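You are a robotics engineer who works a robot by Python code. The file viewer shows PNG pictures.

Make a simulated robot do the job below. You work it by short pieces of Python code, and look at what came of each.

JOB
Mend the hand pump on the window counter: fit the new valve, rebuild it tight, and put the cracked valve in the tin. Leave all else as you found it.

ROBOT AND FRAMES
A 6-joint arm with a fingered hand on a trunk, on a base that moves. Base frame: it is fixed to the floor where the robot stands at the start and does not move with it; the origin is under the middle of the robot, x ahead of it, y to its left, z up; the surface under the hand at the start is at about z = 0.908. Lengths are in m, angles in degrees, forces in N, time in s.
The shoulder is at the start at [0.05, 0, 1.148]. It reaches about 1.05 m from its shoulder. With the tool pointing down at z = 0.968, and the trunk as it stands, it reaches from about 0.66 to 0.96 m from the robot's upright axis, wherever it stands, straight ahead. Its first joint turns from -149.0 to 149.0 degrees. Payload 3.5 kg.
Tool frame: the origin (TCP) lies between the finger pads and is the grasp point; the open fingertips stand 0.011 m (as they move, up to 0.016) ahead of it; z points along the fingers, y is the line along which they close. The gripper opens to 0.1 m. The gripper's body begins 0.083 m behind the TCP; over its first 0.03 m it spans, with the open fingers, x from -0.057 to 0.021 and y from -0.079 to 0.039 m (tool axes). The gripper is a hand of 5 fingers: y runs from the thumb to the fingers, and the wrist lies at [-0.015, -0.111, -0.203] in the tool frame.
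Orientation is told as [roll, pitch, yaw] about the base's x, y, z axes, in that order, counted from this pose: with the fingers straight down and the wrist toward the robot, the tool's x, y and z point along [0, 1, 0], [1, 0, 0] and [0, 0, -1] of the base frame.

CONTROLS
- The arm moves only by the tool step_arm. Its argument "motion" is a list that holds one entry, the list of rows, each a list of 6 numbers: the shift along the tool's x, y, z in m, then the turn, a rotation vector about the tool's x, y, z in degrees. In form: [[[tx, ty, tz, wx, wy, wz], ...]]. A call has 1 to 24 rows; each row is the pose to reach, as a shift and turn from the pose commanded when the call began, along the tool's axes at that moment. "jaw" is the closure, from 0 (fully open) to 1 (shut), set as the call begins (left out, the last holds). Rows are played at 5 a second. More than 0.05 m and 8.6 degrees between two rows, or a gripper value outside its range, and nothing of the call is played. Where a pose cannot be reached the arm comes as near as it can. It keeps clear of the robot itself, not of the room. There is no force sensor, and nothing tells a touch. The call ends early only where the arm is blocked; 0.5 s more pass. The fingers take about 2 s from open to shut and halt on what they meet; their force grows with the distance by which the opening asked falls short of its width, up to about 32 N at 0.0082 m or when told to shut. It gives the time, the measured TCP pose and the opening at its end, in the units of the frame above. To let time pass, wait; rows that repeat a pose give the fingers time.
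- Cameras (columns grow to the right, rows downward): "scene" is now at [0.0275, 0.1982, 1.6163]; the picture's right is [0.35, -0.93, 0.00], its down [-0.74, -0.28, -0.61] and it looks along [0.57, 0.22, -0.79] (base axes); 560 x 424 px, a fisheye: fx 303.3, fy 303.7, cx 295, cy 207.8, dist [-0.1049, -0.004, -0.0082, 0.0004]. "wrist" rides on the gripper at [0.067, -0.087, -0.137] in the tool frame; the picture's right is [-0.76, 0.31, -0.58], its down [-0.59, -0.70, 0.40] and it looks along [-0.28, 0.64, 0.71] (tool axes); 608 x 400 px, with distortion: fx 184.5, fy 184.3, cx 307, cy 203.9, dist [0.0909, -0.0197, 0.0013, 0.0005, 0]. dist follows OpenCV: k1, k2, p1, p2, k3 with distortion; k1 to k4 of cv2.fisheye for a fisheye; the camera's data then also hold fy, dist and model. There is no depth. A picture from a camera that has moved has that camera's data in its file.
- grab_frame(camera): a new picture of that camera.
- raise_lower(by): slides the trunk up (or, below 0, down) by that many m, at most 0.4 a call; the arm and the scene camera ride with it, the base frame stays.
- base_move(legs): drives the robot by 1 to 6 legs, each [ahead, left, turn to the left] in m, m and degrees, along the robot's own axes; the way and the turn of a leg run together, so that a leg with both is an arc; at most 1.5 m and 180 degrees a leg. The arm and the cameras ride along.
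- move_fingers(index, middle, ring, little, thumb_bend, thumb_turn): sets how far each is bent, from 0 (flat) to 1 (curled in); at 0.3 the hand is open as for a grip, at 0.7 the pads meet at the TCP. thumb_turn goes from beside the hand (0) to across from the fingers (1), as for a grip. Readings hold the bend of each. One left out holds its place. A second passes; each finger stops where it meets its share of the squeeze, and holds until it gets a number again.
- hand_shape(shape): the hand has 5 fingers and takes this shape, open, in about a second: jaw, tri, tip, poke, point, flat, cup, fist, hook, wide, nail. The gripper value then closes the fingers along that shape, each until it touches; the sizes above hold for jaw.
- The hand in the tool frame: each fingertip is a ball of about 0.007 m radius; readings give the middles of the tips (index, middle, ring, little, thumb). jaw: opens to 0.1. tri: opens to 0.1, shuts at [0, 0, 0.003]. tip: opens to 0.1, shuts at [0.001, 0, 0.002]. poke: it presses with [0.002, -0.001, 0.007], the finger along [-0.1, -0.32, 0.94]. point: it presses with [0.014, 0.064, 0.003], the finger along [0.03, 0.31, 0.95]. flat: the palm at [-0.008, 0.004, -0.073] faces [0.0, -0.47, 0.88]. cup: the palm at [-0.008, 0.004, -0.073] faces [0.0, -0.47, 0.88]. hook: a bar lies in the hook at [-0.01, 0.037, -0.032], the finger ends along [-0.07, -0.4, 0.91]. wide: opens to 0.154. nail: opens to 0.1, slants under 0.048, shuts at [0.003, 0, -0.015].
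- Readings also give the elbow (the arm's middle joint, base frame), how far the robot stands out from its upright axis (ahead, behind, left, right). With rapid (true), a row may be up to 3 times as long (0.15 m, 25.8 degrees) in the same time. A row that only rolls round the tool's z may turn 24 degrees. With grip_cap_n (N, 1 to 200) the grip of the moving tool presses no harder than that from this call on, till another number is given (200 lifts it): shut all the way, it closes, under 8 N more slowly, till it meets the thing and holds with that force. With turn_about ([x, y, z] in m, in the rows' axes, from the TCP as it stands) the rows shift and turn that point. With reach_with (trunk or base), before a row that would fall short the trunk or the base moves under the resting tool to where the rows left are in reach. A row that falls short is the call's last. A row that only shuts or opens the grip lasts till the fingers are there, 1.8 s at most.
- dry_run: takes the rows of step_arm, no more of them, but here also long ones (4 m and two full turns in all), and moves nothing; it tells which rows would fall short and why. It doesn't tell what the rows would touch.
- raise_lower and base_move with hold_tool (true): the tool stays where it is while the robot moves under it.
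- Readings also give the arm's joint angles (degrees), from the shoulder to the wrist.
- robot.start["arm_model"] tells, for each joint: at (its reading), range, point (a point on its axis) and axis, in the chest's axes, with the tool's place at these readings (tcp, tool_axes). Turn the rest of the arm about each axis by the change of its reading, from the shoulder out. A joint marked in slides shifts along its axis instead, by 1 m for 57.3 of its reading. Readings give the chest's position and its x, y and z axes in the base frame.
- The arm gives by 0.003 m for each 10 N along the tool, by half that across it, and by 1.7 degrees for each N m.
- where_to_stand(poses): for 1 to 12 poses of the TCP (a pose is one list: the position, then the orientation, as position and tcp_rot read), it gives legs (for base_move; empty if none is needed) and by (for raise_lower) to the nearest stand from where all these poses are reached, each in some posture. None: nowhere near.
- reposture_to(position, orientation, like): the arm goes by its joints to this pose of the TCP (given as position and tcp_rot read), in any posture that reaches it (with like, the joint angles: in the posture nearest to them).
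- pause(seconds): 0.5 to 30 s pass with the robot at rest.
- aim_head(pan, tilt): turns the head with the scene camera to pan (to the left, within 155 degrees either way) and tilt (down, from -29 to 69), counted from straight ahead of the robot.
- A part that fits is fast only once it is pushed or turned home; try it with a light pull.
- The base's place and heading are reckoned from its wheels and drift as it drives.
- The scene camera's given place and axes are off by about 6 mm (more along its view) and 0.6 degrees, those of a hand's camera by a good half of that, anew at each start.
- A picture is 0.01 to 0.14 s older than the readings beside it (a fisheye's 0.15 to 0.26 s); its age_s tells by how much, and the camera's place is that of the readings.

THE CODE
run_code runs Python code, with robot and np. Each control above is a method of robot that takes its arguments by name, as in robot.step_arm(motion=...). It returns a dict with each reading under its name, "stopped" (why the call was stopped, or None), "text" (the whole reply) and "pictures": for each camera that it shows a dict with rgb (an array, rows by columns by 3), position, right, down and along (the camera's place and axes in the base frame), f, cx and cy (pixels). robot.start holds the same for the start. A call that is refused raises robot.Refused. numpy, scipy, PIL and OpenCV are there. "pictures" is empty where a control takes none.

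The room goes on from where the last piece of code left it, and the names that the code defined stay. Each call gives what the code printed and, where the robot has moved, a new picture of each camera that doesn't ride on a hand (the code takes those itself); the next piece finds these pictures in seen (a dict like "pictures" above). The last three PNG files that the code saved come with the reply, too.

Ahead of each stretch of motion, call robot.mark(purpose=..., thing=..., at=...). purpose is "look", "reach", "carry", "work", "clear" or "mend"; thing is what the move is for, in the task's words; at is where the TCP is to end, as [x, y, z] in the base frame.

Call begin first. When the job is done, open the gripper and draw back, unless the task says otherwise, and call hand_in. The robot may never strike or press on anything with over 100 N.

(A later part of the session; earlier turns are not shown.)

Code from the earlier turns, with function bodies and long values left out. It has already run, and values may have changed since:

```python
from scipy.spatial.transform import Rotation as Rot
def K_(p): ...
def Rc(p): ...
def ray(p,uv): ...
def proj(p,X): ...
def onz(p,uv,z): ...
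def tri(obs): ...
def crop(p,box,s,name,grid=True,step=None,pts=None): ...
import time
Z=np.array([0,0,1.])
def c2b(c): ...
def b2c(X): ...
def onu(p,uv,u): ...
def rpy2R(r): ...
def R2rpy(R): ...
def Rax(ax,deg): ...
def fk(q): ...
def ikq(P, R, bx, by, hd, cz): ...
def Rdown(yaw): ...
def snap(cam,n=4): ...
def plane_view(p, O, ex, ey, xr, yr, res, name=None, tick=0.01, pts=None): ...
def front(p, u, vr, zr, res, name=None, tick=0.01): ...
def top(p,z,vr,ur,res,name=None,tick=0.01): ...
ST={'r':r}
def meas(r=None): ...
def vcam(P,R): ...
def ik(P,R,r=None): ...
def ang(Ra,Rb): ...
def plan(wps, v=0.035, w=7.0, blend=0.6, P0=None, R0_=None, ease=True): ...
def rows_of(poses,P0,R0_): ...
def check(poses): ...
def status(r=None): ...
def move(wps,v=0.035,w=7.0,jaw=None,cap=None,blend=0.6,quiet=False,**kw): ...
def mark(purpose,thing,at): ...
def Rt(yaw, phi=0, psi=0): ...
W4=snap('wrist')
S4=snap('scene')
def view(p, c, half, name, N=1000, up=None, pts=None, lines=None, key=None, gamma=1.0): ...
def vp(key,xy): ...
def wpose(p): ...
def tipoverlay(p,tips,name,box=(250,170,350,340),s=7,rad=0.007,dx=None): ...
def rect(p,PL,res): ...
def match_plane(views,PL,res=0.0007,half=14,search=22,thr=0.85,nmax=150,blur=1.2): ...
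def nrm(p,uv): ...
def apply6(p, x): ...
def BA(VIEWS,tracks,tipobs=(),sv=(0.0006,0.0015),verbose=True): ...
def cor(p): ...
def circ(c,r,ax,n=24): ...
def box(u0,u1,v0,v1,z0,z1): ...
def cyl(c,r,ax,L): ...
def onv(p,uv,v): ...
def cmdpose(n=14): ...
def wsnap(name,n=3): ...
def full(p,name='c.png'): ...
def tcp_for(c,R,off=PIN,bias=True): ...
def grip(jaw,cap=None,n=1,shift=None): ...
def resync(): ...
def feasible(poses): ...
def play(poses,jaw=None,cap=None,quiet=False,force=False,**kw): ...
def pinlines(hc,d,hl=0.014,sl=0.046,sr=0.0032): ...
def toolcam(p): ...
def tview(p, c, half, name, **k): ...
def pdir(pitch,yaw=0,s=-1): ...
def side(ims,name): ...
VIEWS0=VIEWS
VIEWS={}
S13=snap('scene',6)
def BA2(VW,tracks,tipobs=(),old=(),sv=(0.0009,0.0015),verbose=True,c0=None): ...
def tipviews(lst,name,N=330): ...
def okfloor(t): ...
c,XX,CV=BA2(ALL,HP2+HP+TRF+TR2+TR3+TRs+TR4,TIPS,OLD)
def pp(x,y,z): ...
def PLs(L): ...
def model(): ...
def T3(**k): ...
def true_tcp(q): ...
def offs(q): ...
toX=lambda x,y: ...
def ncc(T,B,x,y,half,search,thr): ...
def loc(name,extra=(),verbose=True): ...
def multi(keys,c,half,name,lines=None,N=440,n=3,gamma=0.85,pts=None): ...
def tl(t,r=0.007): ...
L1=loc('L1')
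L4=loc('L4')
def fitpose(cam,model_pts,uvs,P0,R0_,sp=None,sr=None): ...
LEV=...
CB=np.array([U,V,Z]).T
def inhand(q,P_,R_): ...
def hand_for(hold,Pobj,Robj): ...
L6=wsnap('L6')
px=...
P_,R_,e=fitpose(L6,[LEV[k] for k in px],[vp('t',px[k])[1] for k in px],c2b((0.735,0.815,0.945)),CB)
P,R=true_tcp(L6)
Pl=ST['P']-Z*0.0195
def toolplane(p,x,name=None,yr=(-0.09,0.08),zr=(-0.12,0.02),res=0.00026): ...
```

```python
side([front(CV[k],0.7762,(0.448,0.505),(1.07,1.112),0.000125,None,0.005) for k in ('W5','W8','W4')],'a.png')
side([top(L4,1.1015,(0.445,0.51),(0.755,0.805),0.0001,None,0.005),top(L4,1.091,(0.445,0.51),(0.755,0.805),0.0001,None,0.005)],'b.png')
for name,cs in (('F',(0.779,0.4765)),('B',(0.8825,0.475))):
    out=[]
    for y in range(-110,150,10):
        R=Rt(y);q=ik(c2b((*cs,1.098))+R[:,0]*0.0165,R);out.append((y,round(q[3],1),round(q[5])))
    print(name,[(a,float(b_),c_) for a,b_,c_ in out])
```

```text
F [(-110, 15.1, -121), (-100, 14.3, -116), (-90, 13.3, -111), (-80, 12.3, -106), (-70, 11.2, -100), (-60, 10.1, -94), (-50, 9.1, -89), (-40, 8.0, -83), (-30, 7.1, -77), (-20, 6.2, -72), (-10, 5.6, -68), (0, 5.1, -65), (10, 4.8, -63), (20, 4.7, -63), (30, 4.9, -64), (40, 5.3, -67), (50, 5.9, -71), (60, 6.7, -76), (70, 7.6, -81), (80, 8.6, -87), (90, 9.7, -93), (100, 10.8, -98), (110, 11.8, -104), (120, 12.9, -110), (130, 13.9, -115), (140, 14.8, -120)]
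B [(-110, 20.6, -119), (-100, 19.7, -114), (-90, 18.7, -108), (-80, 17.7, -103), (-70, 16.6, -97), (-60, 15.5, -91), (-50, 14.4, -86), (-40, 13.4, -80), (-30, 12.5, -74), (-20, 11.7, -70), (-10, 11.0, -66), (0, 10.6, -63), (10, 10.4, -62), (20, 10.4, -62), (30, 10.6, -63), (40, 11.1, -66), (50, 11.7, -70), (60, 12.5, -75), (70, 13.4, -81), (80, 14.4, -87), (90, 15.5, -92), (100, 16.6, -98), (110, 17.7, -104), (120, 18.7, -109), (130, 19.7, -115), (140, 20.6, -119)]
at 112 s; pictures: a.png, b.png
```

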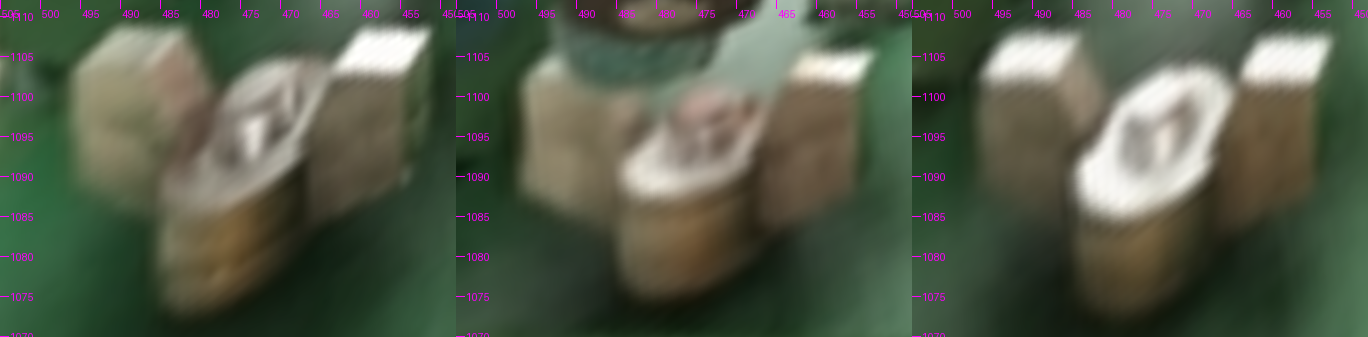

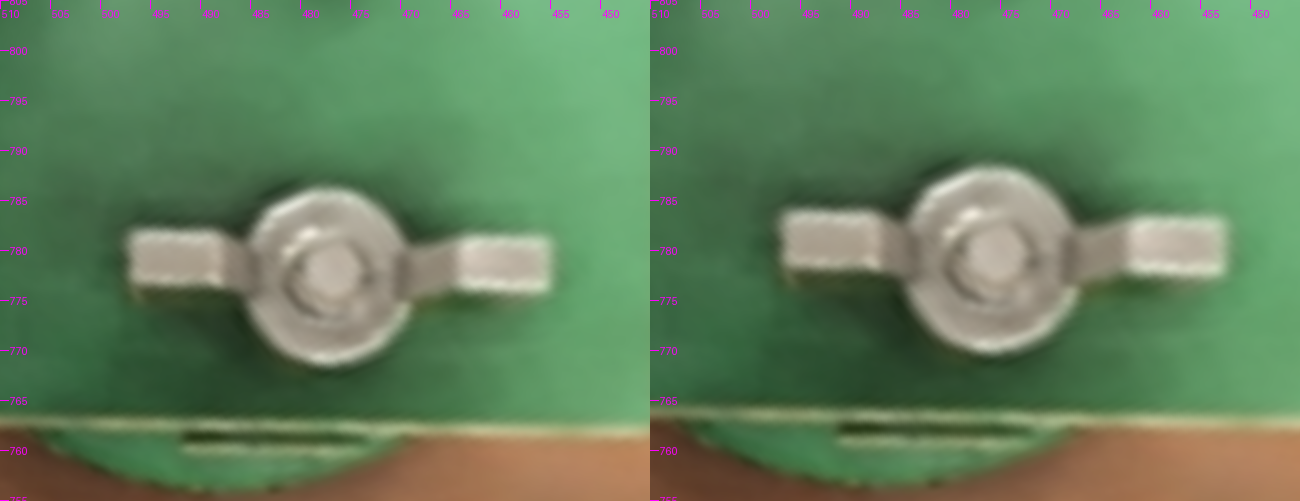

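```python
STUD={'F':np.array([0.779,0.4762]),'B':np.array([0.8825,0.4748])}
TIP=np.array([0.0006,0,0.003])
def nutpose(w,yaw,z,r=0.0155,bias=None,side=1):
    R=Rt(yaw);return c2b((*STUD[w],z))+R[:,0]*r*side-R@TIP-(BN if bias is None else bias),R
BN=c2b((0.0005,0,0.0013))
Ph,Rh=nutpose('F',-0.85,1.155)
mark('reach','front wing nut',nutpose('F',-0.85,1.095)[0])
ps=plan([(ST['P']+Z*0.04,ST['R'],0.02),(c2b((0.72,0.70,1.08)),Rt(0,0,-4)),(c2b((0.745,0.57,1.18)),Rh),(Ph,Rh)],v=0.04);print(check(ps))
play(ps)
r=robot.hand_shape(shape='tip');ST['r']=r
wsnap('N1');N1=loc('N1')
side([top(N1,1.1015,(0.445,0.51),(0.755,0.805),0.0001,None,0.005),top(N1,1.1015,(0.445,0.51),(0.858,0.908),0.0001,None,0.005)],'b.png');full(N1,'a.png')
```

```text
rows 14; pan -48..-21 lift 83..107 slide 5.8..13.2 r4 -38..-13 pitch -75..-67 r6 21..52
t 115.0 tcp(c) [0.7783 0.4926 1.1574] err mm [-0.4  1.5  0.7] rot err [ 0.   0.  -0.1] gap 0.0456 stop None q [-20.6, 105.4, 0.0, 5.9, -12.9, -70.7, 21.1] chestz 1.2053
N1 cam-cmd mm [1.5 2.  2.1] deg [-0.05 -0.21 -0.03]
N1 n 143 med px 0.1 true-cmd mm [0.6 1.2 2. ] deg [-0.09 -0.17 -0.07]
at 116 s; pictures: scene, b.png, a.png
```

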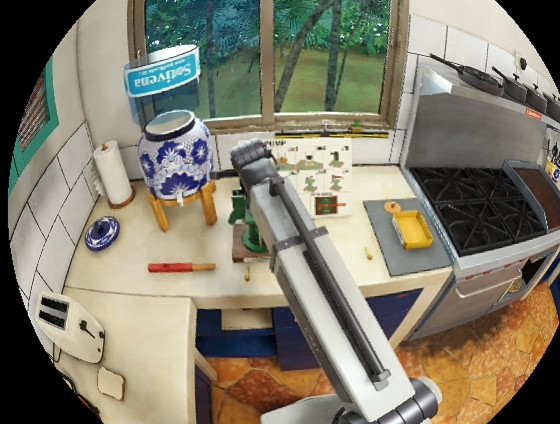

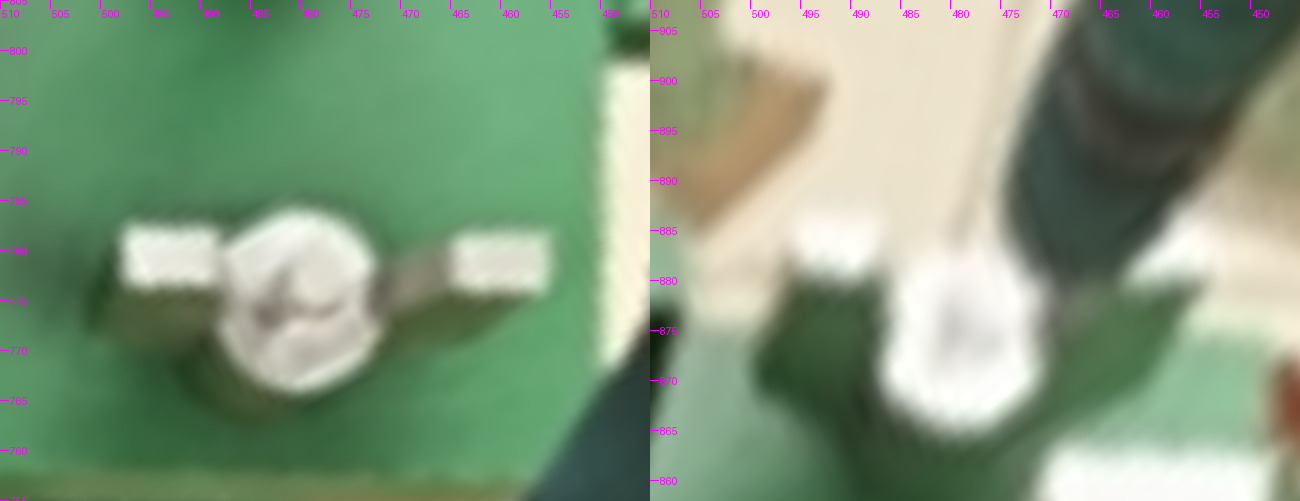

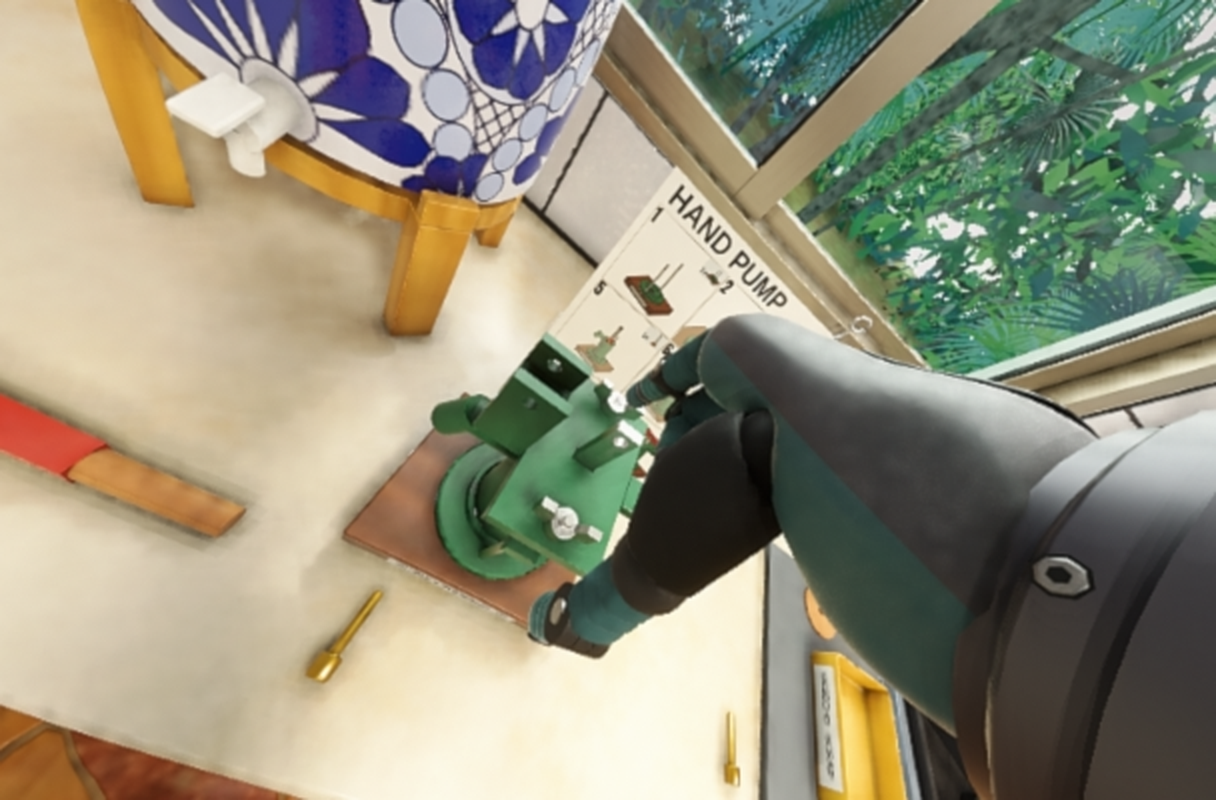

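```python
STUD['F']=np.array([0.779,0.4764]);BN=c2b((0.0006,0.0002,0.0015))
Pg,Rg=nutpose('F',-0.85,1.095)
move([(Pg+Z*0.050,Rg,0.003),(Pg+Z*0.012,Rg,0.015),(Pg,Rg,0.008)],jaw=0.8,cap=15);print(ST['r']['fingertips'])
wsnap('N2');N2=loc('N2')
grip(1.0,15)
wsnap('N3');N3=loc('N3')
multi(['N2','N3'],(0.779,0.48,1.095),0.04,'a.png',N=700)
```

```text
t 118.2 tcp(c) [0.7773 0.4931 1.0973] err mm [-1.3  2.   0.8] rot err [-0.1 -0.1 -0.2] gap 0.0195 stop None q [-20.6, 99.5, 0.0, 5.1, -13.6, -65.0, 22.7] chestz 1.2053
[[-0.0004, 0.0165, 0.0033], [-0.0084, -0.0122, -0.032], [-0.024, -0.0167, -0.0415], [-0.0335, -0.0165, -0.0487], [-0.0003, -0.0174, 0.0032]]
N2 cam-cmd mm [1.5 1.3 0.3] deg [ 0.05 -0.19  0.13]
N2 n 139 med px 0.11 true-cmd mm [ 0.5 -0.2  1.1] deg [-0.06 -0.2   0.06]
t 119.9 tcp(c) [0.7772 0.4931 1.0975] err mm [-1.4  2.   1. ] rot err [-0.1 -0.1 -0.2] gap 0.0094 stop None q [-20.6, 99.6, 0.0, 5.1, -13.6, -65.0, 22.7] chestz 1.2053
tips [[0.0012, 0.0142, 0.0026], [-0.0089, -0.0108, -0.0325], [-0.024, -0.0167, -0.0415], [-0.0335, -0.0165, -0.0487], [-0.0007, -0.0093, 0.003]] bend [0.65, 0.91, 0.94, 0.96, 0.7, 1.0]
N3 cam-cmd mm [1.5 1.2 0.4] deg [ 0.05 -0.2   0.12]
N3 n 141 med px 0.12 true-cmd mm [ 0.7 -0.4  1. ] deg [-0.03 -0.24  0.09]
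at 121 s; pictures: scene, a.png
```

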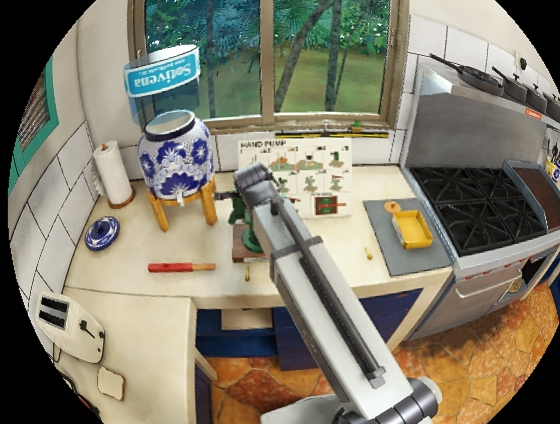

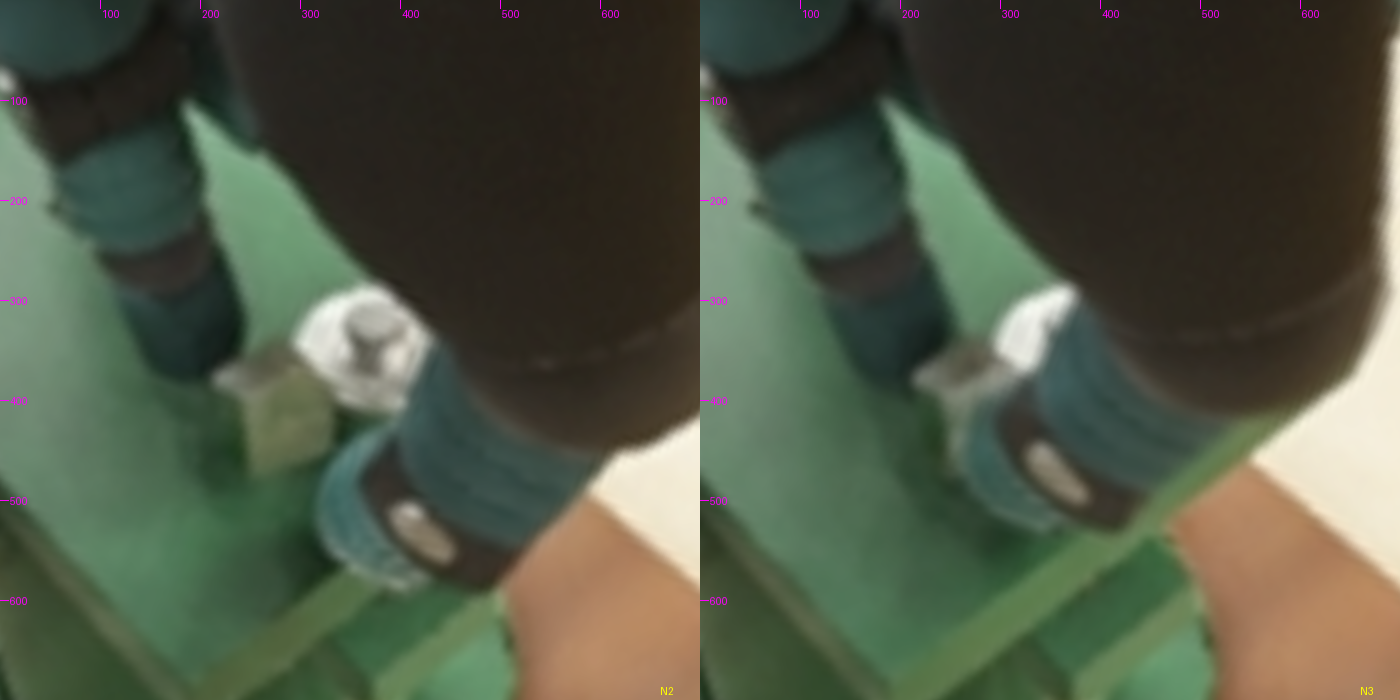

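```python
def tipsnow():
    o=robot.dry_run(motion=[[[0,0,0,0,0,0]]]);t=np.array(o['fingertips at the last pose, as now bent (base frame)']);return np.round((t-ST['P'])@ST['R'],4)
print(tipsnow());time.sleep(1.5);print(tipsnow())
wsnap('N4');N4=loc('N4');multi(['N3','N4'],(0.779,0.48,1.095),0.04,'a.png',N=700)
```

```text
[[ 0.0006  0.0105  0.0015]
 [-0.0093 -0.0123 -0.0335]
 [-0.0244 -0.0178 -0.0415]
 [-0.0332 -0.0163 -0.0495]
 [ 0.0004 -0.0136  0.0025]]
[[ 0.0005  0.0177  0.0035]
 [-0.0093 -0.0123 -0.0325]
 [-0.0244 -0.0178 -0.0415]
 [-0.0332 -0.0163 -0.0495]
 [ 0.0004 -0.0136  0.0025]]
N4 cam-cmd mm [1.5 1.2 0.4] deg [ 0.06 -0.2   0.12]
N4 n 139 med px 0.11 true-cmd mm [ 0.6 -0.2  1.2] deg [-0.05 -0.22  0.06]
at 125 s; pictures: scene, a.png
```

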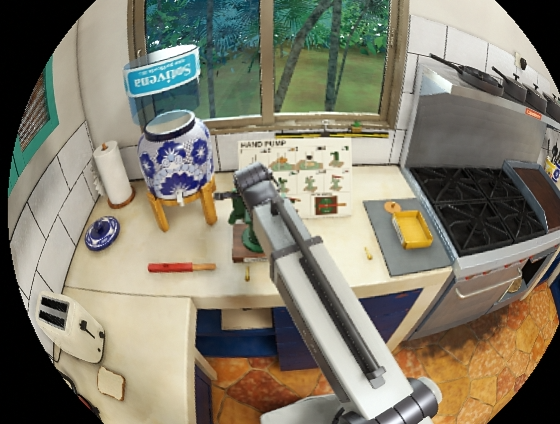

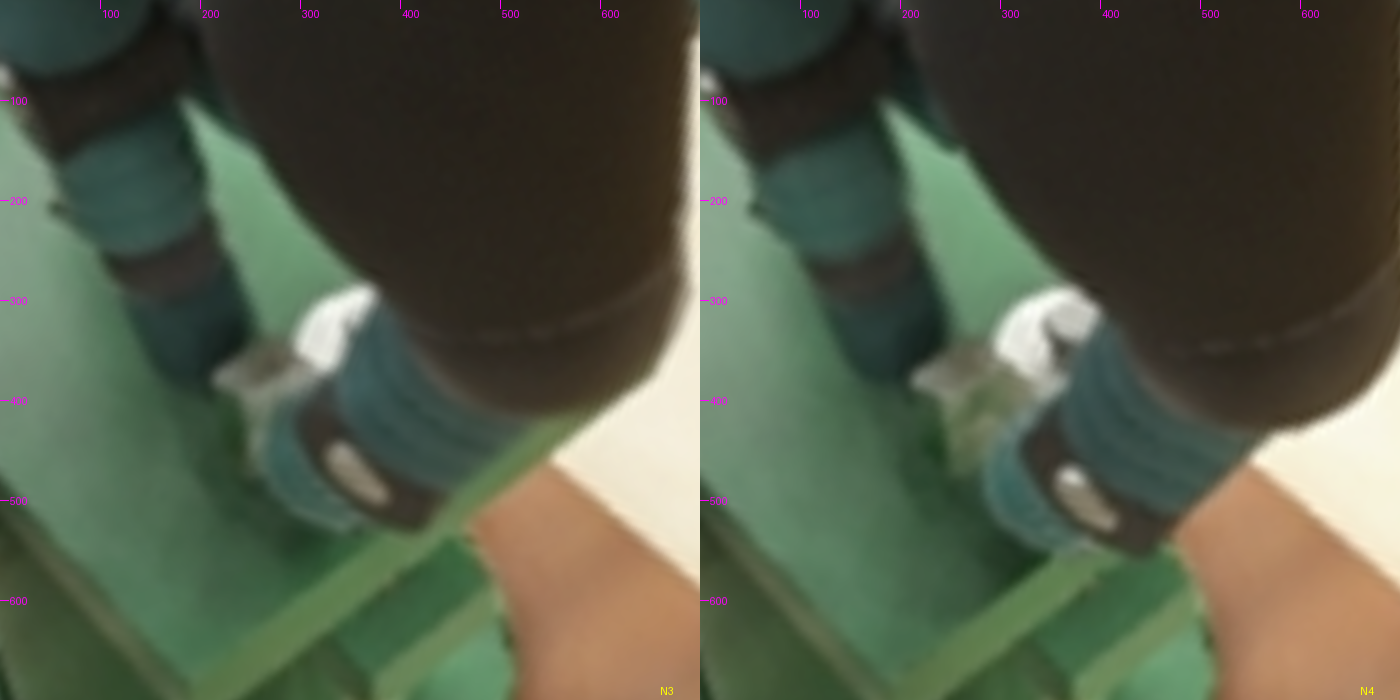

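```python
def fingers(**k):
    r=robot.move_fingers(**k);ST['r']=r;print('t',r['clock'],'gap',r['finger_gap'],'tips',r['fingertips'],'bend',r['bend'],r['stopped']);return r
r=fingers(index=0.8,middle=1.0,ring=1.0,little=1.0,thumb_bend=0.8);print(r['text'])
print(tipsnow());time.sleep(1.5);print(tipsnow())
wsnap('N5');N5=loc('N5');multi(['N4','N5'],(0.779,0.48,1.095),0.04,'a.png',N=700)
```

```text
t 127.1 gap 0.0004 tips [[0.003, 0.0102, 0.0024], [-0.0092, -0.0176, -0.0435], [-0.0232, -0.0211, -0.048], [-0.0303, -0.0186, -0.056], [0.0014, -0.0043, -0.0004]] bend [0.68, 0.99, 0.98, 1.0, 0.69, 1.0] None
clock: 127.1
position: [0.5945, 0.7001, 1.0965]
tcp_rot: [-0.1, -0.1, 16.4]
finger_gap: 0.0004
shape: fingers
bend: [0.68, 0.99, 0.98, 1.0, 0.69, 1.0]
fingertips: [[0.003, 0.0102, 0.0024], [-0.0092, -0.0176, -0.0435], [-0.0232, -0.0211, -0.048], [-0.0303, -0.0186, -0.056], [0.0014, -0.0043, -0.0004]]
joint angles: [-20.6, 99.5, 0.0, 5.0, -13.7, -65.0, 22.7]
elbow: [0.4146, 0.5958, 1.2846]
trunk travel left (down, up): [-0.701, 0.009]
robot x, y, heading: [-0.0004, 0.3026, 16.6]
stands out: [0.726, 0.319, 0.31, 0.31]
chest position: [-0.003, 0.3021, 1.2053]
chest axes: [[0.9585, 0.2852, 0.001], [-0.2852, 0.9585, -0.0009], [-0.0012, 0.0006, 1.0]]
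head pan, tilt: [-5.9, 42.0]
[[ 0.0028  0.0101  0.0025]
 [-0.0096 -0.0186 -0.0435]
 [-0.0233 -0.0217 -0.0485]
 [-0.0311 -0.0198 -0.0565]
 [ 0.001  -0.0051 -0.0005]]
[[ 0.0028  0.0101  0.0025]
 [-0.0096 -0.0186 -0.0435]
 [-0.0233 -0.0217 -0.0485]
 [-0.0311 -0.0198 -0.0565]
 [ 0.001  -0.0051 -0.0005]]
N5 cam-cmd mm [-1.6  0.3  1.5] deg [ 0.06 -0.23 -0.02]
N5 n 139 med px 0.12 true-cmd mm [-1.  -0.6  1. ] deg [-0.06 -0.19 -0.02]
at 127 s; pictures: scene, a.png
```

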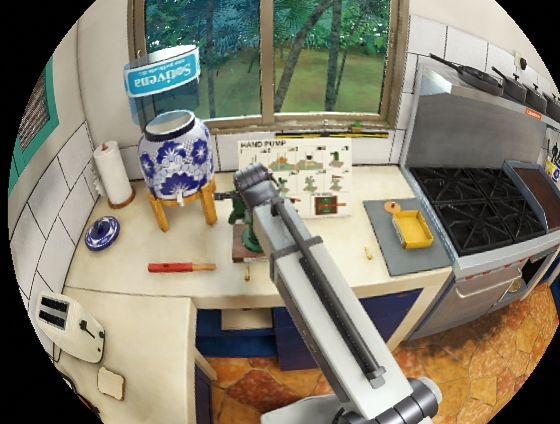

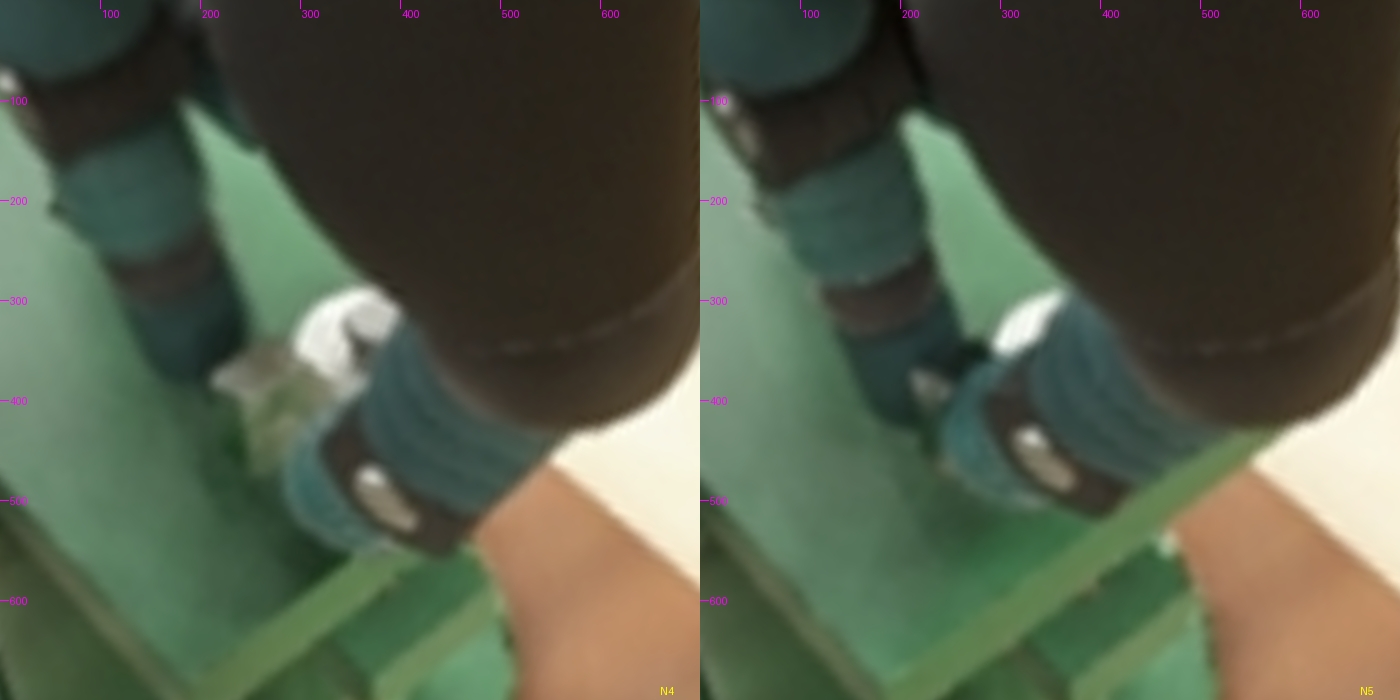

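```python
def turn(w,y0,y1,z0,z1,step=7.5,r=0.0155,side=1,**k):
    n=int(np.ceil(abs(y1-y0)/step));s=np.linspace(0,1,n+2)[1:];s=np.r_[0,s]
    t=np.linspace(0,1,n+3);e=np.interp(t,[0,1/(n+2),1-1/(n+2),1],[0,.4/(n+.8),1-.4/(n+.8),1])[1:]
    return [nutpose(w,y0+(y1-y0)*a,z0+(z1-z0)*a,r,side=side) for a in e]
mark('work','unscrew the front wing nut',nutpose('F',105,1.096)[0])
play(turn('F',-0.85,30,1.095,1.0953,step=5));print(ST['r']['fingertips'],ST['r']['bend'])
wsnap('N6');N6=loc('N6');side([view(N6,(0.779,0.476,1.095),0.045,None,N=700),top(N6,1.1015,(0.44,0.51),(0.745,0.815),0.0001,None,0.005)],'a.png')
```

```text
t 129.2 tcp(c) [0.7746 0.487  1.0968] err mm [ 3.6 -2.1  0. ] rot err [ 0.1 -0.4 -0.4] gap 0.0015 stop None q [-14.4, 99.6, 0.0, 5.0, 10.6, -63.8, -17.7] chestz 1.2046
[[0.0018, 0.0148, 0.0031], [-0.01, -0.0184, -0.0448], [-0.0228, -0.0222, -0.0495], [-0.0318, -0.0198, -0.0557], [0.0036, -0.0009, -0.0011]] [0.63, 1.0, 0.99, 1.0, 0.72, 1.0]
N6 cam-cmd mm [ 3.3 -1.   0.6] deg [ 0.06 -0.27 -0.23]
N6 n 80 med px 0.12 true-cmd mm [ 3.9 -2.2  1.4] deg [ 0.02 -0.37 -0.27]
at 129 s; pictures: scene, a.png
```

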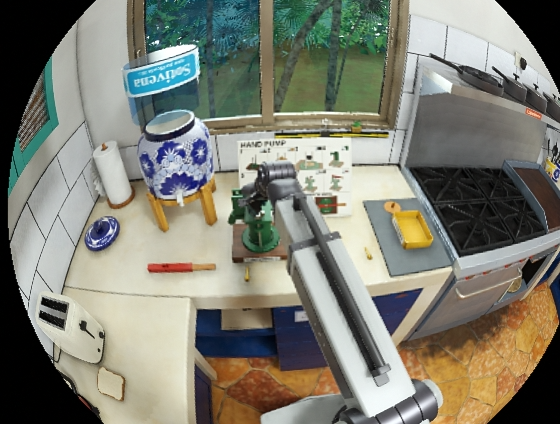

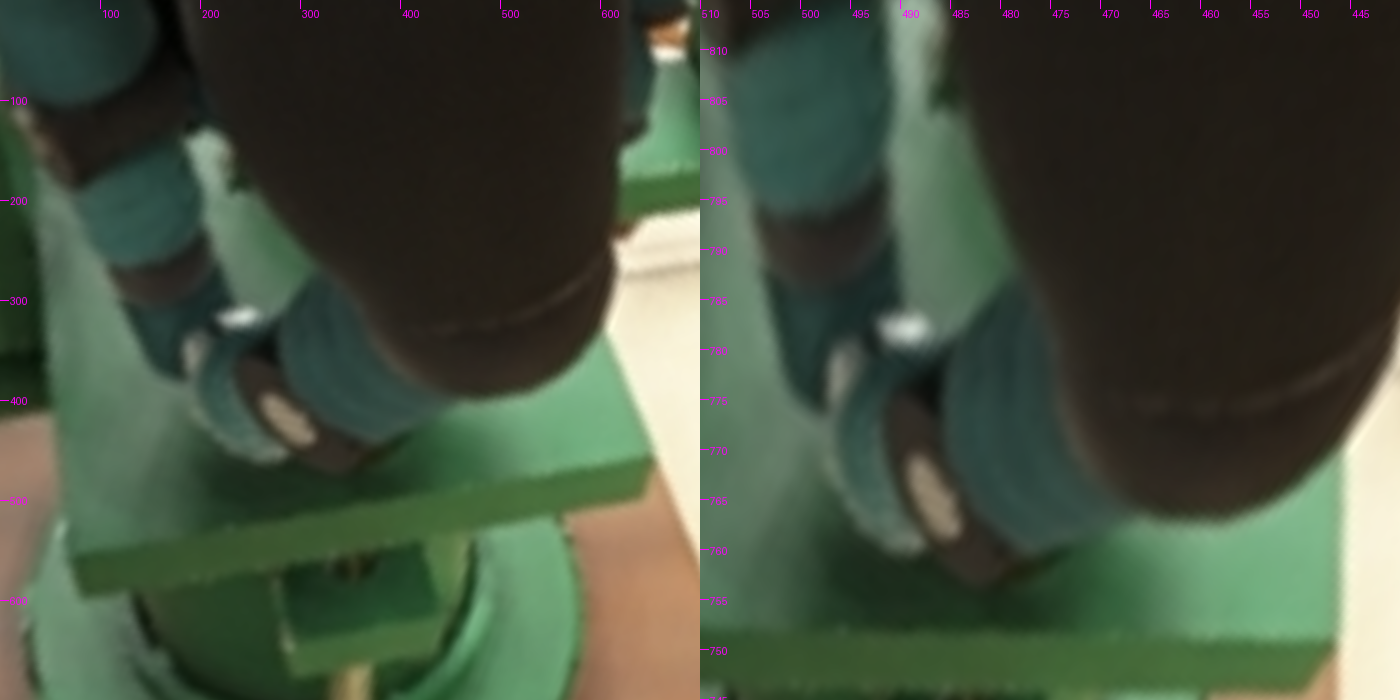

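```python
def capmodel():
    return PLs(box(-0.0655,0.0655,-0.0395,0.0395,1.068,1.078)+box(-0.0195,0.0205,0.039,0.075,1.078,1.1355)+[circ((0,0,0.9405),0.066,(0,0,1),48)]+box(-0.078,0.078,-0.099,0.099,0.9035,0.9295))
def wings(w,a,dz=0):
    s=np.r_[STUD[w],0];R=Rax(Z,a)
    prof=[(0.008,1.082),(0.021,1.089),(0.021,1.102),(0.012,1.102),(0.008,1.093),(0.008,1.082)]
    return [[s+R@np.array([t,k*r_,z+dz]) for r_,z in prof] for k in (1,-1) for t in (0.0028,-0.0028)]+[circ(s+[0,0,1.091+dz],0.009,(0,0,1))]
multi(['N2','N6'],(0.79,0.49,1.08),0.09,'a.png',capmodel(),N=700)
multi(['N2','N5','N6'],(0.779,0.485,1.095),0.025,'b.png',wings('F',-0.85),N=460,gamma=0.7)
S=snap('scene');crop(S,(220,150,310,270),7,'c.png');print(robot.dry_run(motion=[[[0,0,0,0,0,0]]])['text']);print(ST['r']['text'])
```

```text
every row is in reach
fingertips at the last pose, as now bent (base frame): [[0.598, 0.71, 1.094], [0.584, 0.676, 1.142], [0.591, 0.665, 1.146], [0.6, 0.662, 1.153], [0.586, 0.699, 1.098]]
clock: 129.2
position: [0.5935, 0.6963, 1.0968]
tcp_rot: [-0.1, -0.4, 47.0]
finger_gap: 0.0015
shape: fingers
bend: [0.63, 1.0, 0.99, 1.0, 0.72, 1.0]
fingertips: [[0.0018, 0.0148, 0.0031], [-0.01, -0.0184, -0.0448], [-0.0228, -0.0222, -0.0495], [-0.0318, -0.0198, -0.0557], [0.0036, -0.0009, -0.0011]]
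joint angles: [-14.4, 99.6, 0.0, 5.0, 10.6, -63.8, -17.7]
elbow: [0.4445, 0.5517, 1.2852]
joints allow a turn about the tool's z of: [120.0, -50.0]
trunk travel left (down, up): [-0.701, 0.009]
robot x, y, heading: [-0.0003, 0.3026, 16.6]
stands out: [0.733, 0.319, 0.31, 0.31]
chest position: [-0.0013, 0.3027, 1.2046]
chest axes: [[0.9585, 0.2851, -0.0002], [-0.2851, 0.9585, -0.0005], [0.0, 0.0006, 1.0]]
head pan, tilt: [-5.9, 42.0]
at 129 s; pictures: scene, a.png, b.png, c.png
```

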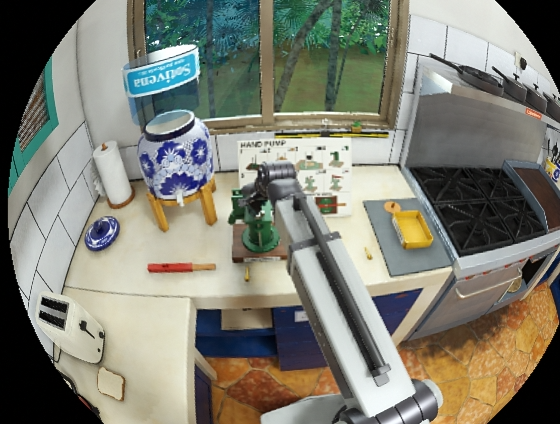

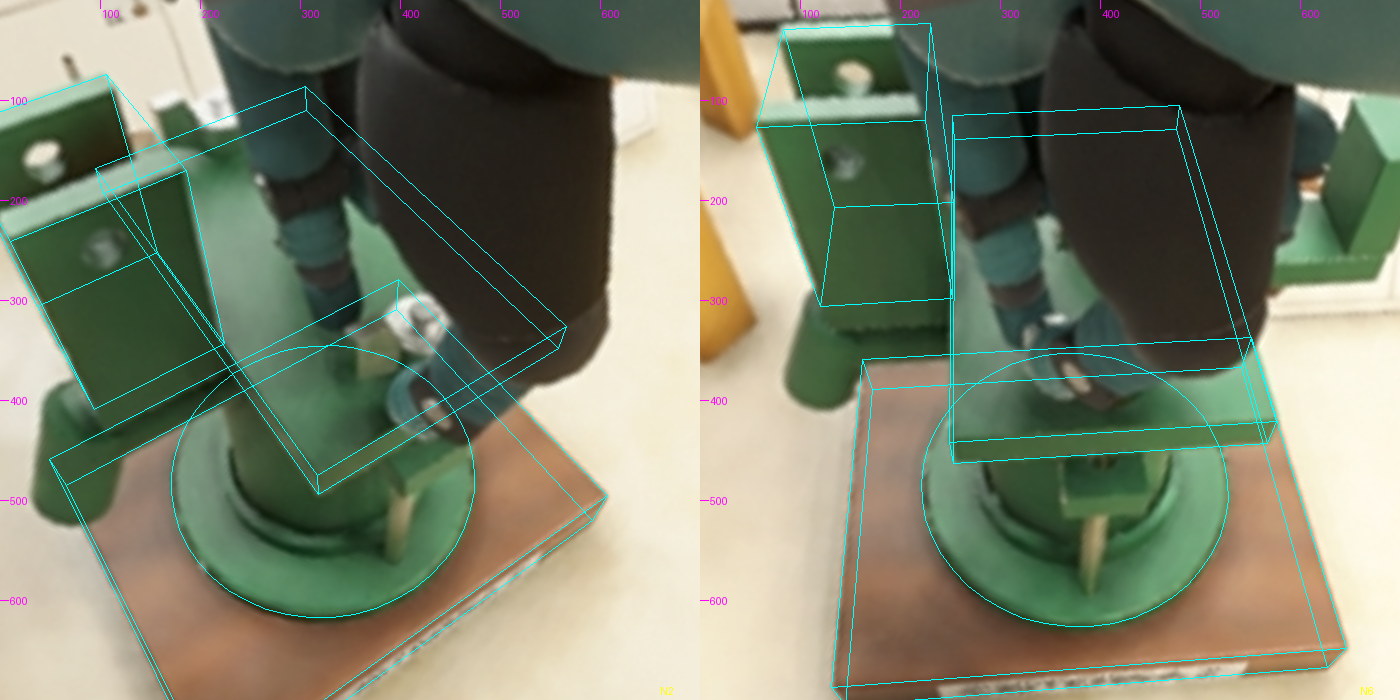

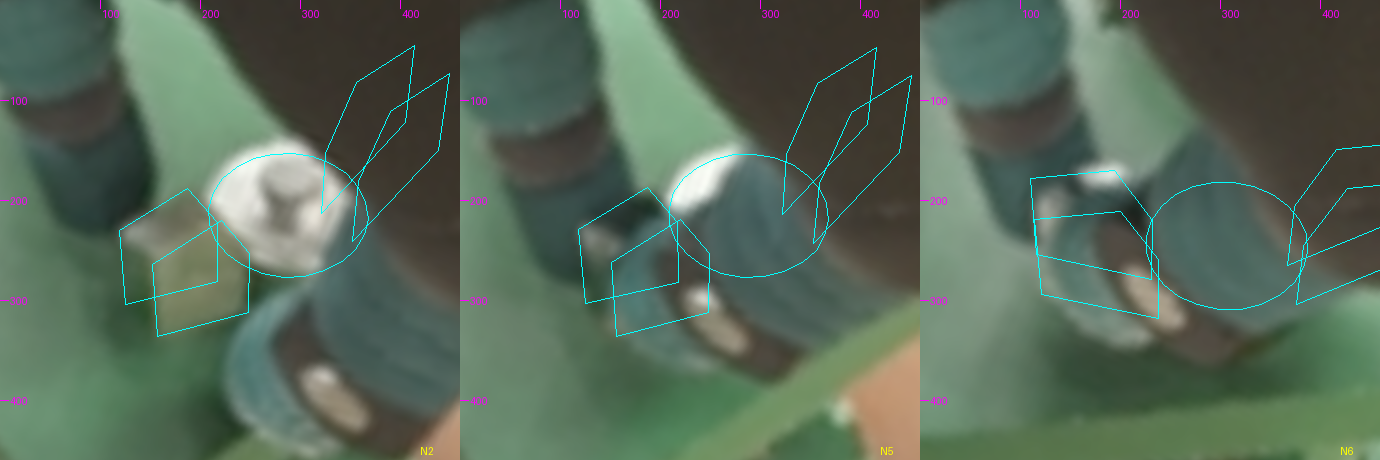

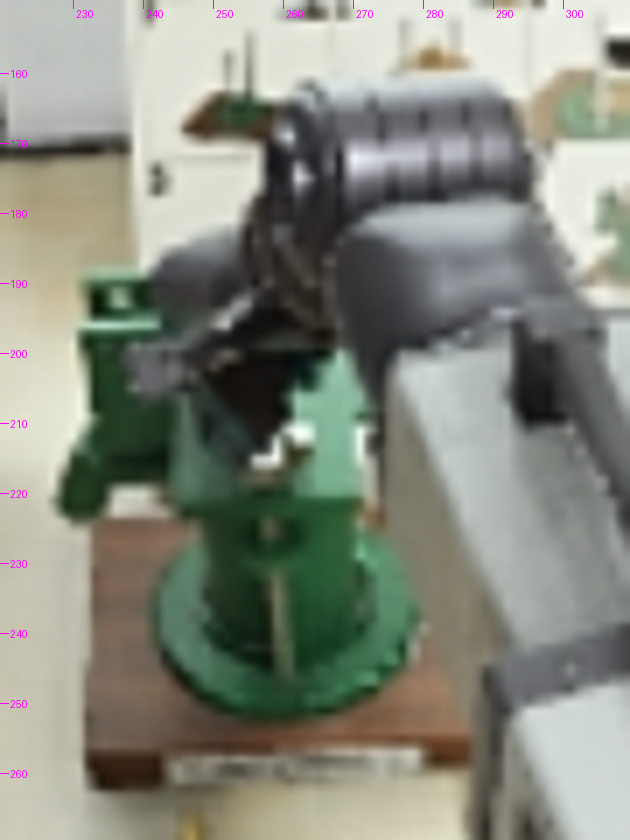

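```python
play([(ST['P']+c2b((0,-0.0015,0)),ST['R'])],cap=200)
fingers(index=0.8,thumb_bend=0.55);status()
wsnap('N7');N7=loc('N7');print(tipsnow());multi(['N6','N7'],(0.779,0.485,1.095),0.03,'b.png',wings('F',-0.85),N=700,gamma=0.7)
```

```text
t 129.6 tcp(c) [0.7744 0.4865 1.0968] err mm [ 3.5 -1.1  0. ] rot err [ 0.1 -0.3 -0.4] gap 0.0015 stop None q [-14.3, 99.6, 0.0, 5.0, 10.8, -63.8, -17.8] chestz 1.2046
t 130.9 gap 0.0185 tips [[0.0093, 0.01, 0.0027], [-0.01, -0.0184, -0.0448], [-0.0228, -0.0222, -0.0495], [-0.0318, -0.0198, -0.0557], [0.0014, -0.0232, 0.0011]] bend [0.69, 1.0, 0.99, 1.0, 0.54, 1.0] None
t 130.9 tcp(c) [0.7699 0.4898 1.0978] err mm [-1.1  2.2  1. ] rot err [ 0.1 -0.3 -0.2] gap 0.0185 stop None q [-14.4, 99.6, 0.0, 5.0, 10.9, -64.0, -17.9] chestz 1.2052
N7 cam-cmd mm [-0.4  2.7  0.9] deg [ 0.12 -0.19  0.1 ]
N7 n 79 med px 0.13 true-cmd mm [0.9 1.6 1. ] deg [ 0.06 -0.28  0.12]
[[ 0.0088  0.0098  0.0028]
 [-0.0098 -0.0193 -0.0452]
 [-0.0231 -0.022  -0.0492]
 [-0.0317 -0.0195 -0.0562]
 [ 0.001  -0.0238  0.0008]]
at 131 s; pictures: scene, b.png
```

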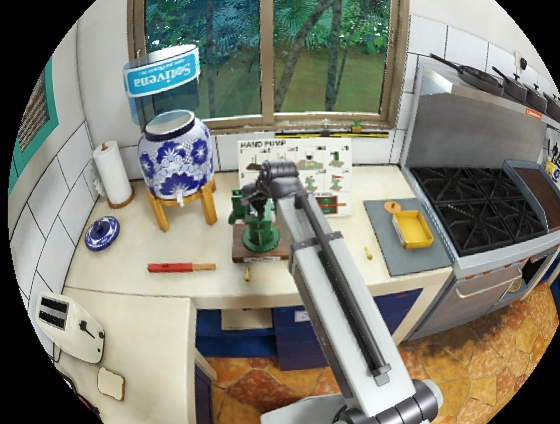

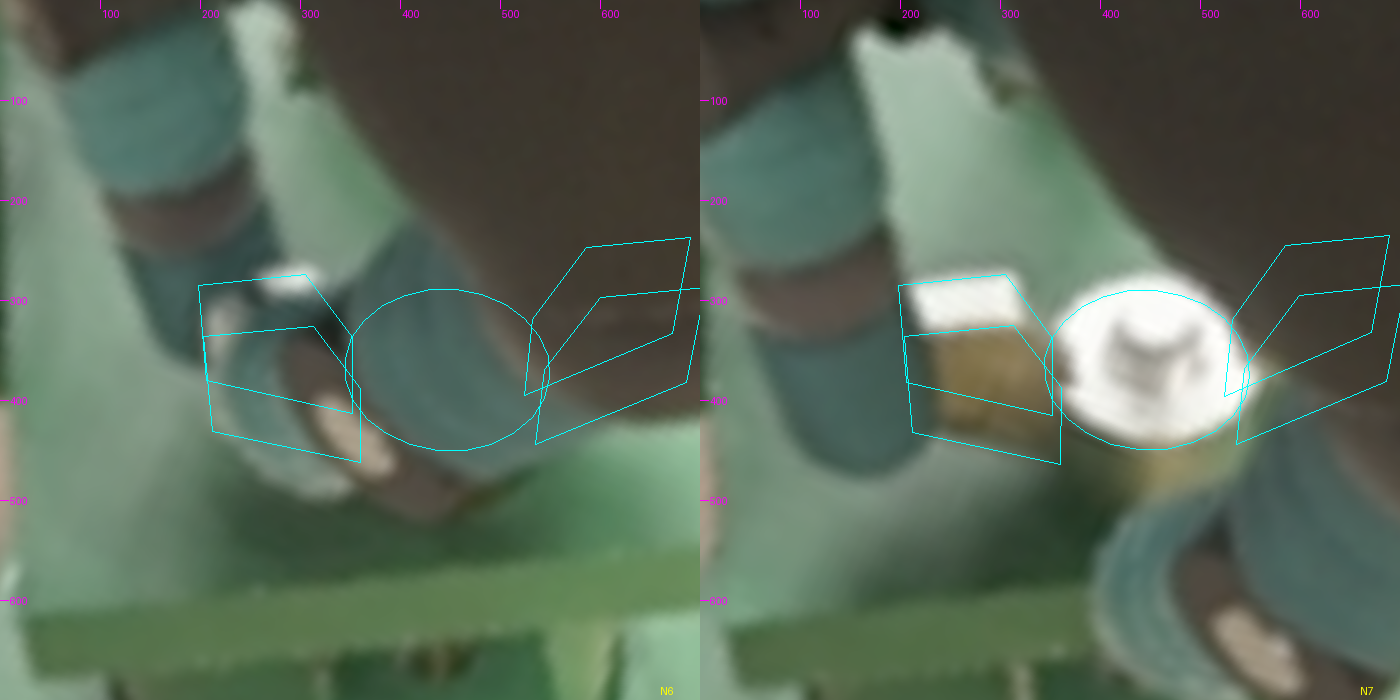

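```python
fingers(index=0.63)
th=tipsnow()[4];Rp=Rt(0,15)
Pp=c2b((0.779-0.0028-0.0077-0.002,0.4764-0.0155,1.094))-Rp@th-BN;print(b2c(Pp))
mark('reach','front wing nut, right wing',Pp)
ps=plan([(ST['P']+c2b((0,0.001,0.022)),Rt(25,3),0.012),(Pp+Z*0.022,Rp,0.015),(Pp,Rp,0.01)],w=6);print(check(ps));play(ps)
wsnap('N8');N8=loc('N8');print(tipsnow());multi(['N8'],(0.779,0.47,1.095),0.04,'b.png',wings('F',-0.85),N=800,gamma=0.7)
```

```text
t 132.2 gap 0.0333 tips [[0.0149, 0.0239, 0.0037], [-0.01, -0.0184, -0.0448], [-0.0228, -0.0222, -0.0495], [-0.0318, -0.0198, -0.0557], [0.0008, -0.0213, 0.0012]] bend [0.55, 1.0, 0.99, 1.0, 0.55, 1.0] None
[0.7873 0.4597 1.0991]
rows 10; pan -18..-14 lift 97..101 slide 2.1..4.8 r4 -19..10 pitch -64..-48 r6 -17..24
t 134.6 tcp(c) [0.7872 0.4611 1.1007] err mm [-0.1  1.4  1.6] rot err [-0.4 -0.   0.1] gap 0.0279 stop None q [-18.7, 96.9, 0.0, 2.1, -19.3, -47.9, 24.2] chestz 1.2064
N8 cam-cmd mm [0.  0.9 2.6] deg [-0.29 -0.17  0.14]
N8 n 142 med px 0.09 true-cmd mm [-0.4 -0.3  2.5] deg [-0.31 -0.18  0.1 ]
[[ 0.0062  0.0164  0.0034]
 [-0.0105 -0.0193 -0.0455]
 [-0.0229 -0.0222 -0.0494]
 [-0.0317 -0.0188 -0.0567]
 [-0.0016 -0.0272  0.0031]]
at 135 s; pictures: scene, b.png
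```

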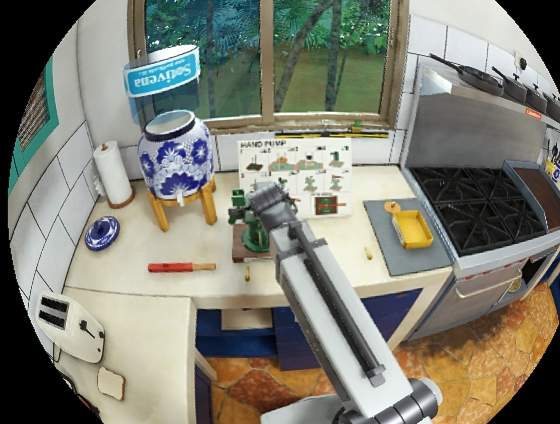

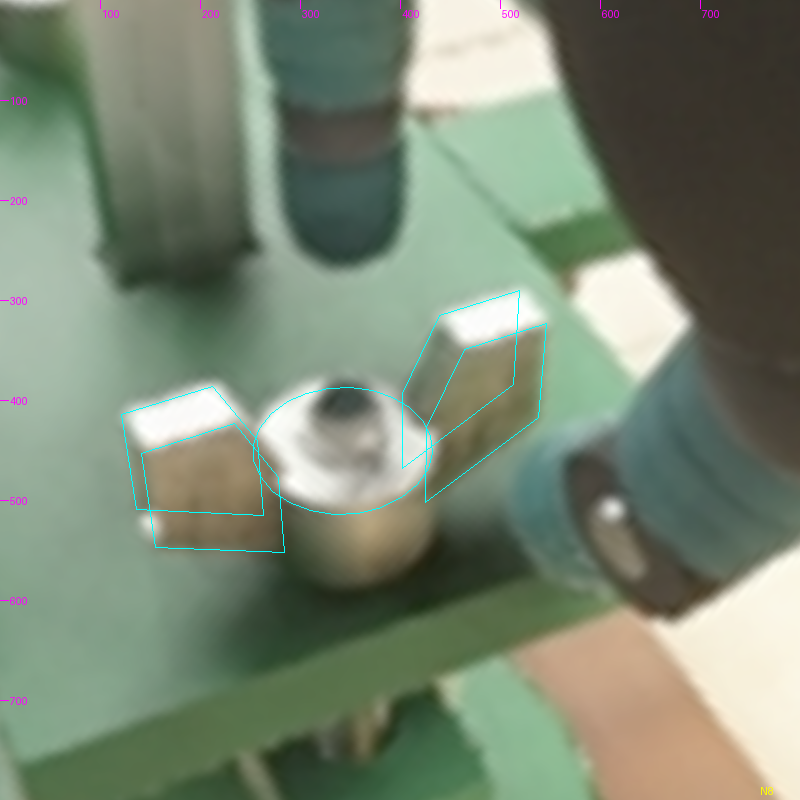

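```python
mark('work','unscrew the front wing nut',ST['P'])
play([(ST['P']+c2b((0.001,0.0012,0.0005)),ST['R'])])
fingers(thumb_bend=0.72);status()
wsnap('N9');N9=loc('N9');print(tipsnow());multi(['N8','N9'],(0.779,0.47,1.095),0.04,'b.png',wings('F',-0.85),N=700,gamma=0.7)
```

```text
t 135.2 tcp(c) [0.7863 0.4593 1.1008] err mm [-2.  -1.6  1.2] rot err [-0.4 -0.   0.1] gap 0.0279 stop None q [-18.7, 96.9, 0.0, 2.1, -19.2, -47.9, 24.2] chestz 1.2064
t 136.5 gap 0.0069 tips [[0.0065, 0.0158, 0.0038], [-0.0096, -0.0179, -0.0451], [-0.0228, -0.0222, -0.0495], [-0.0318, -0.0198, -0.0557], [-0.0007, -0.0053, 0.0032]] bend [0.62, 1.0, 0.99, 1.0, 0.7, 1.0] None
t 136.5 tcp(c) [0.783  0.4584 1.0989] err mm [-5.3 -2.5 -0.7] rot err [-0.4  0.4 -0.1] gap 0.0069 stop None q [-18.6, 96.8, 0.0, 2.1, -19.0, -48.3, 24.0] chestz 1.2052
N9 cam-cmd mm [-3.6 -3.3  0. ] deg [-0.36  0.28  0.08]
N9 n 131 med px 0.09 true-cmd mm [-3.7 -3.4 -0.1] deg [-0.39  0.28  0.11]
[[ 0.0059  0.0156  0.0037]
 [-0.0104 -0.0177 -0.0456]
 [-0.0235 -0.0221 -0.0488]
 [-0.032  -0.0196 -0.0564]
 [-0.0008 -0.0036  0.0027]]
at 137 s; pictures: scene, b.png
```

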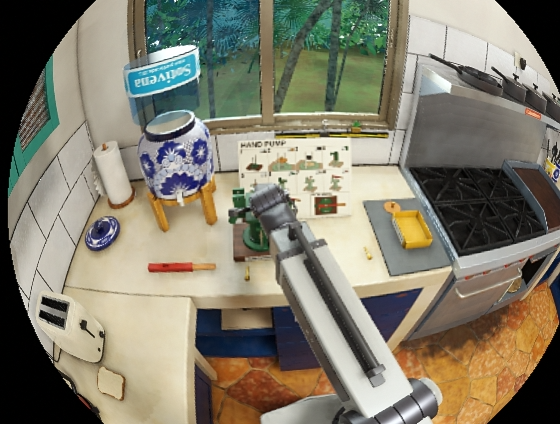

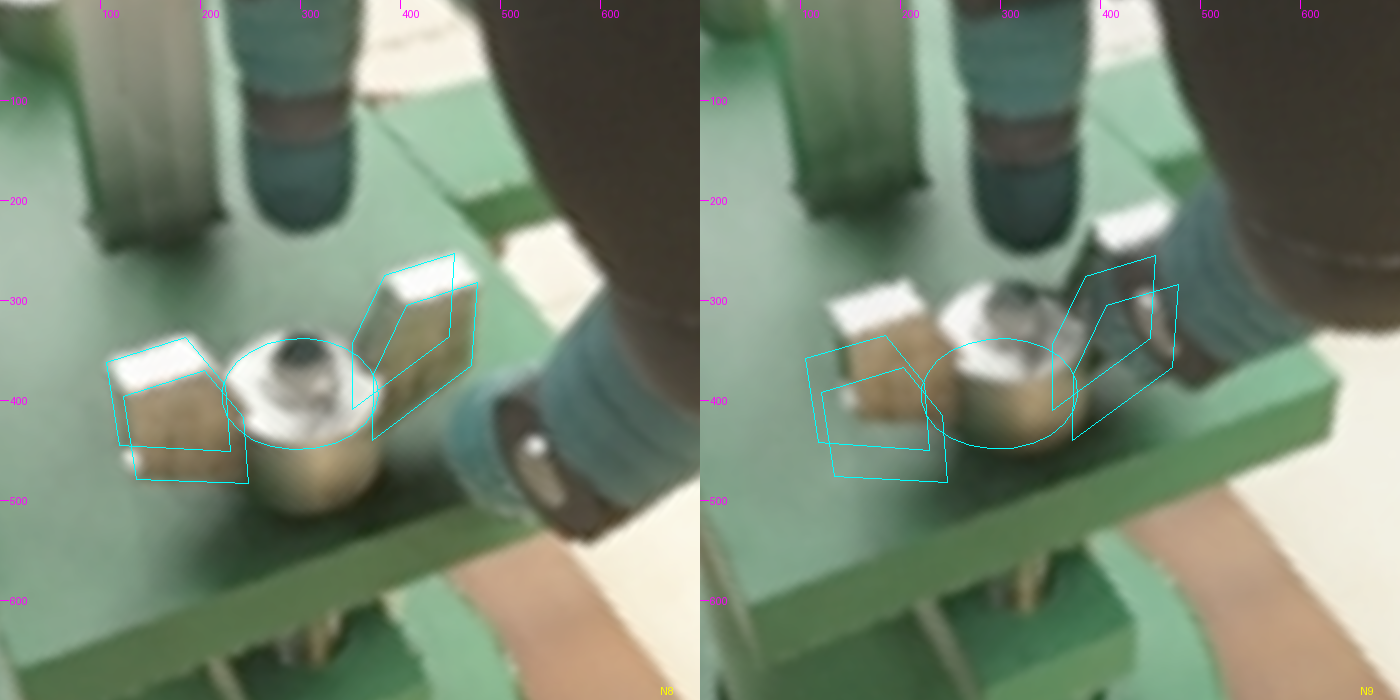

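```python
multi(['N8','N9'],(0.80,0.49,1.02),0.13,'a.png',capmodel(),N=700);S=snap('scene');crop(S,(220,170,310,270),7,'c.png')
```

```text
at 137 s; pictures: a.png, c.png
```

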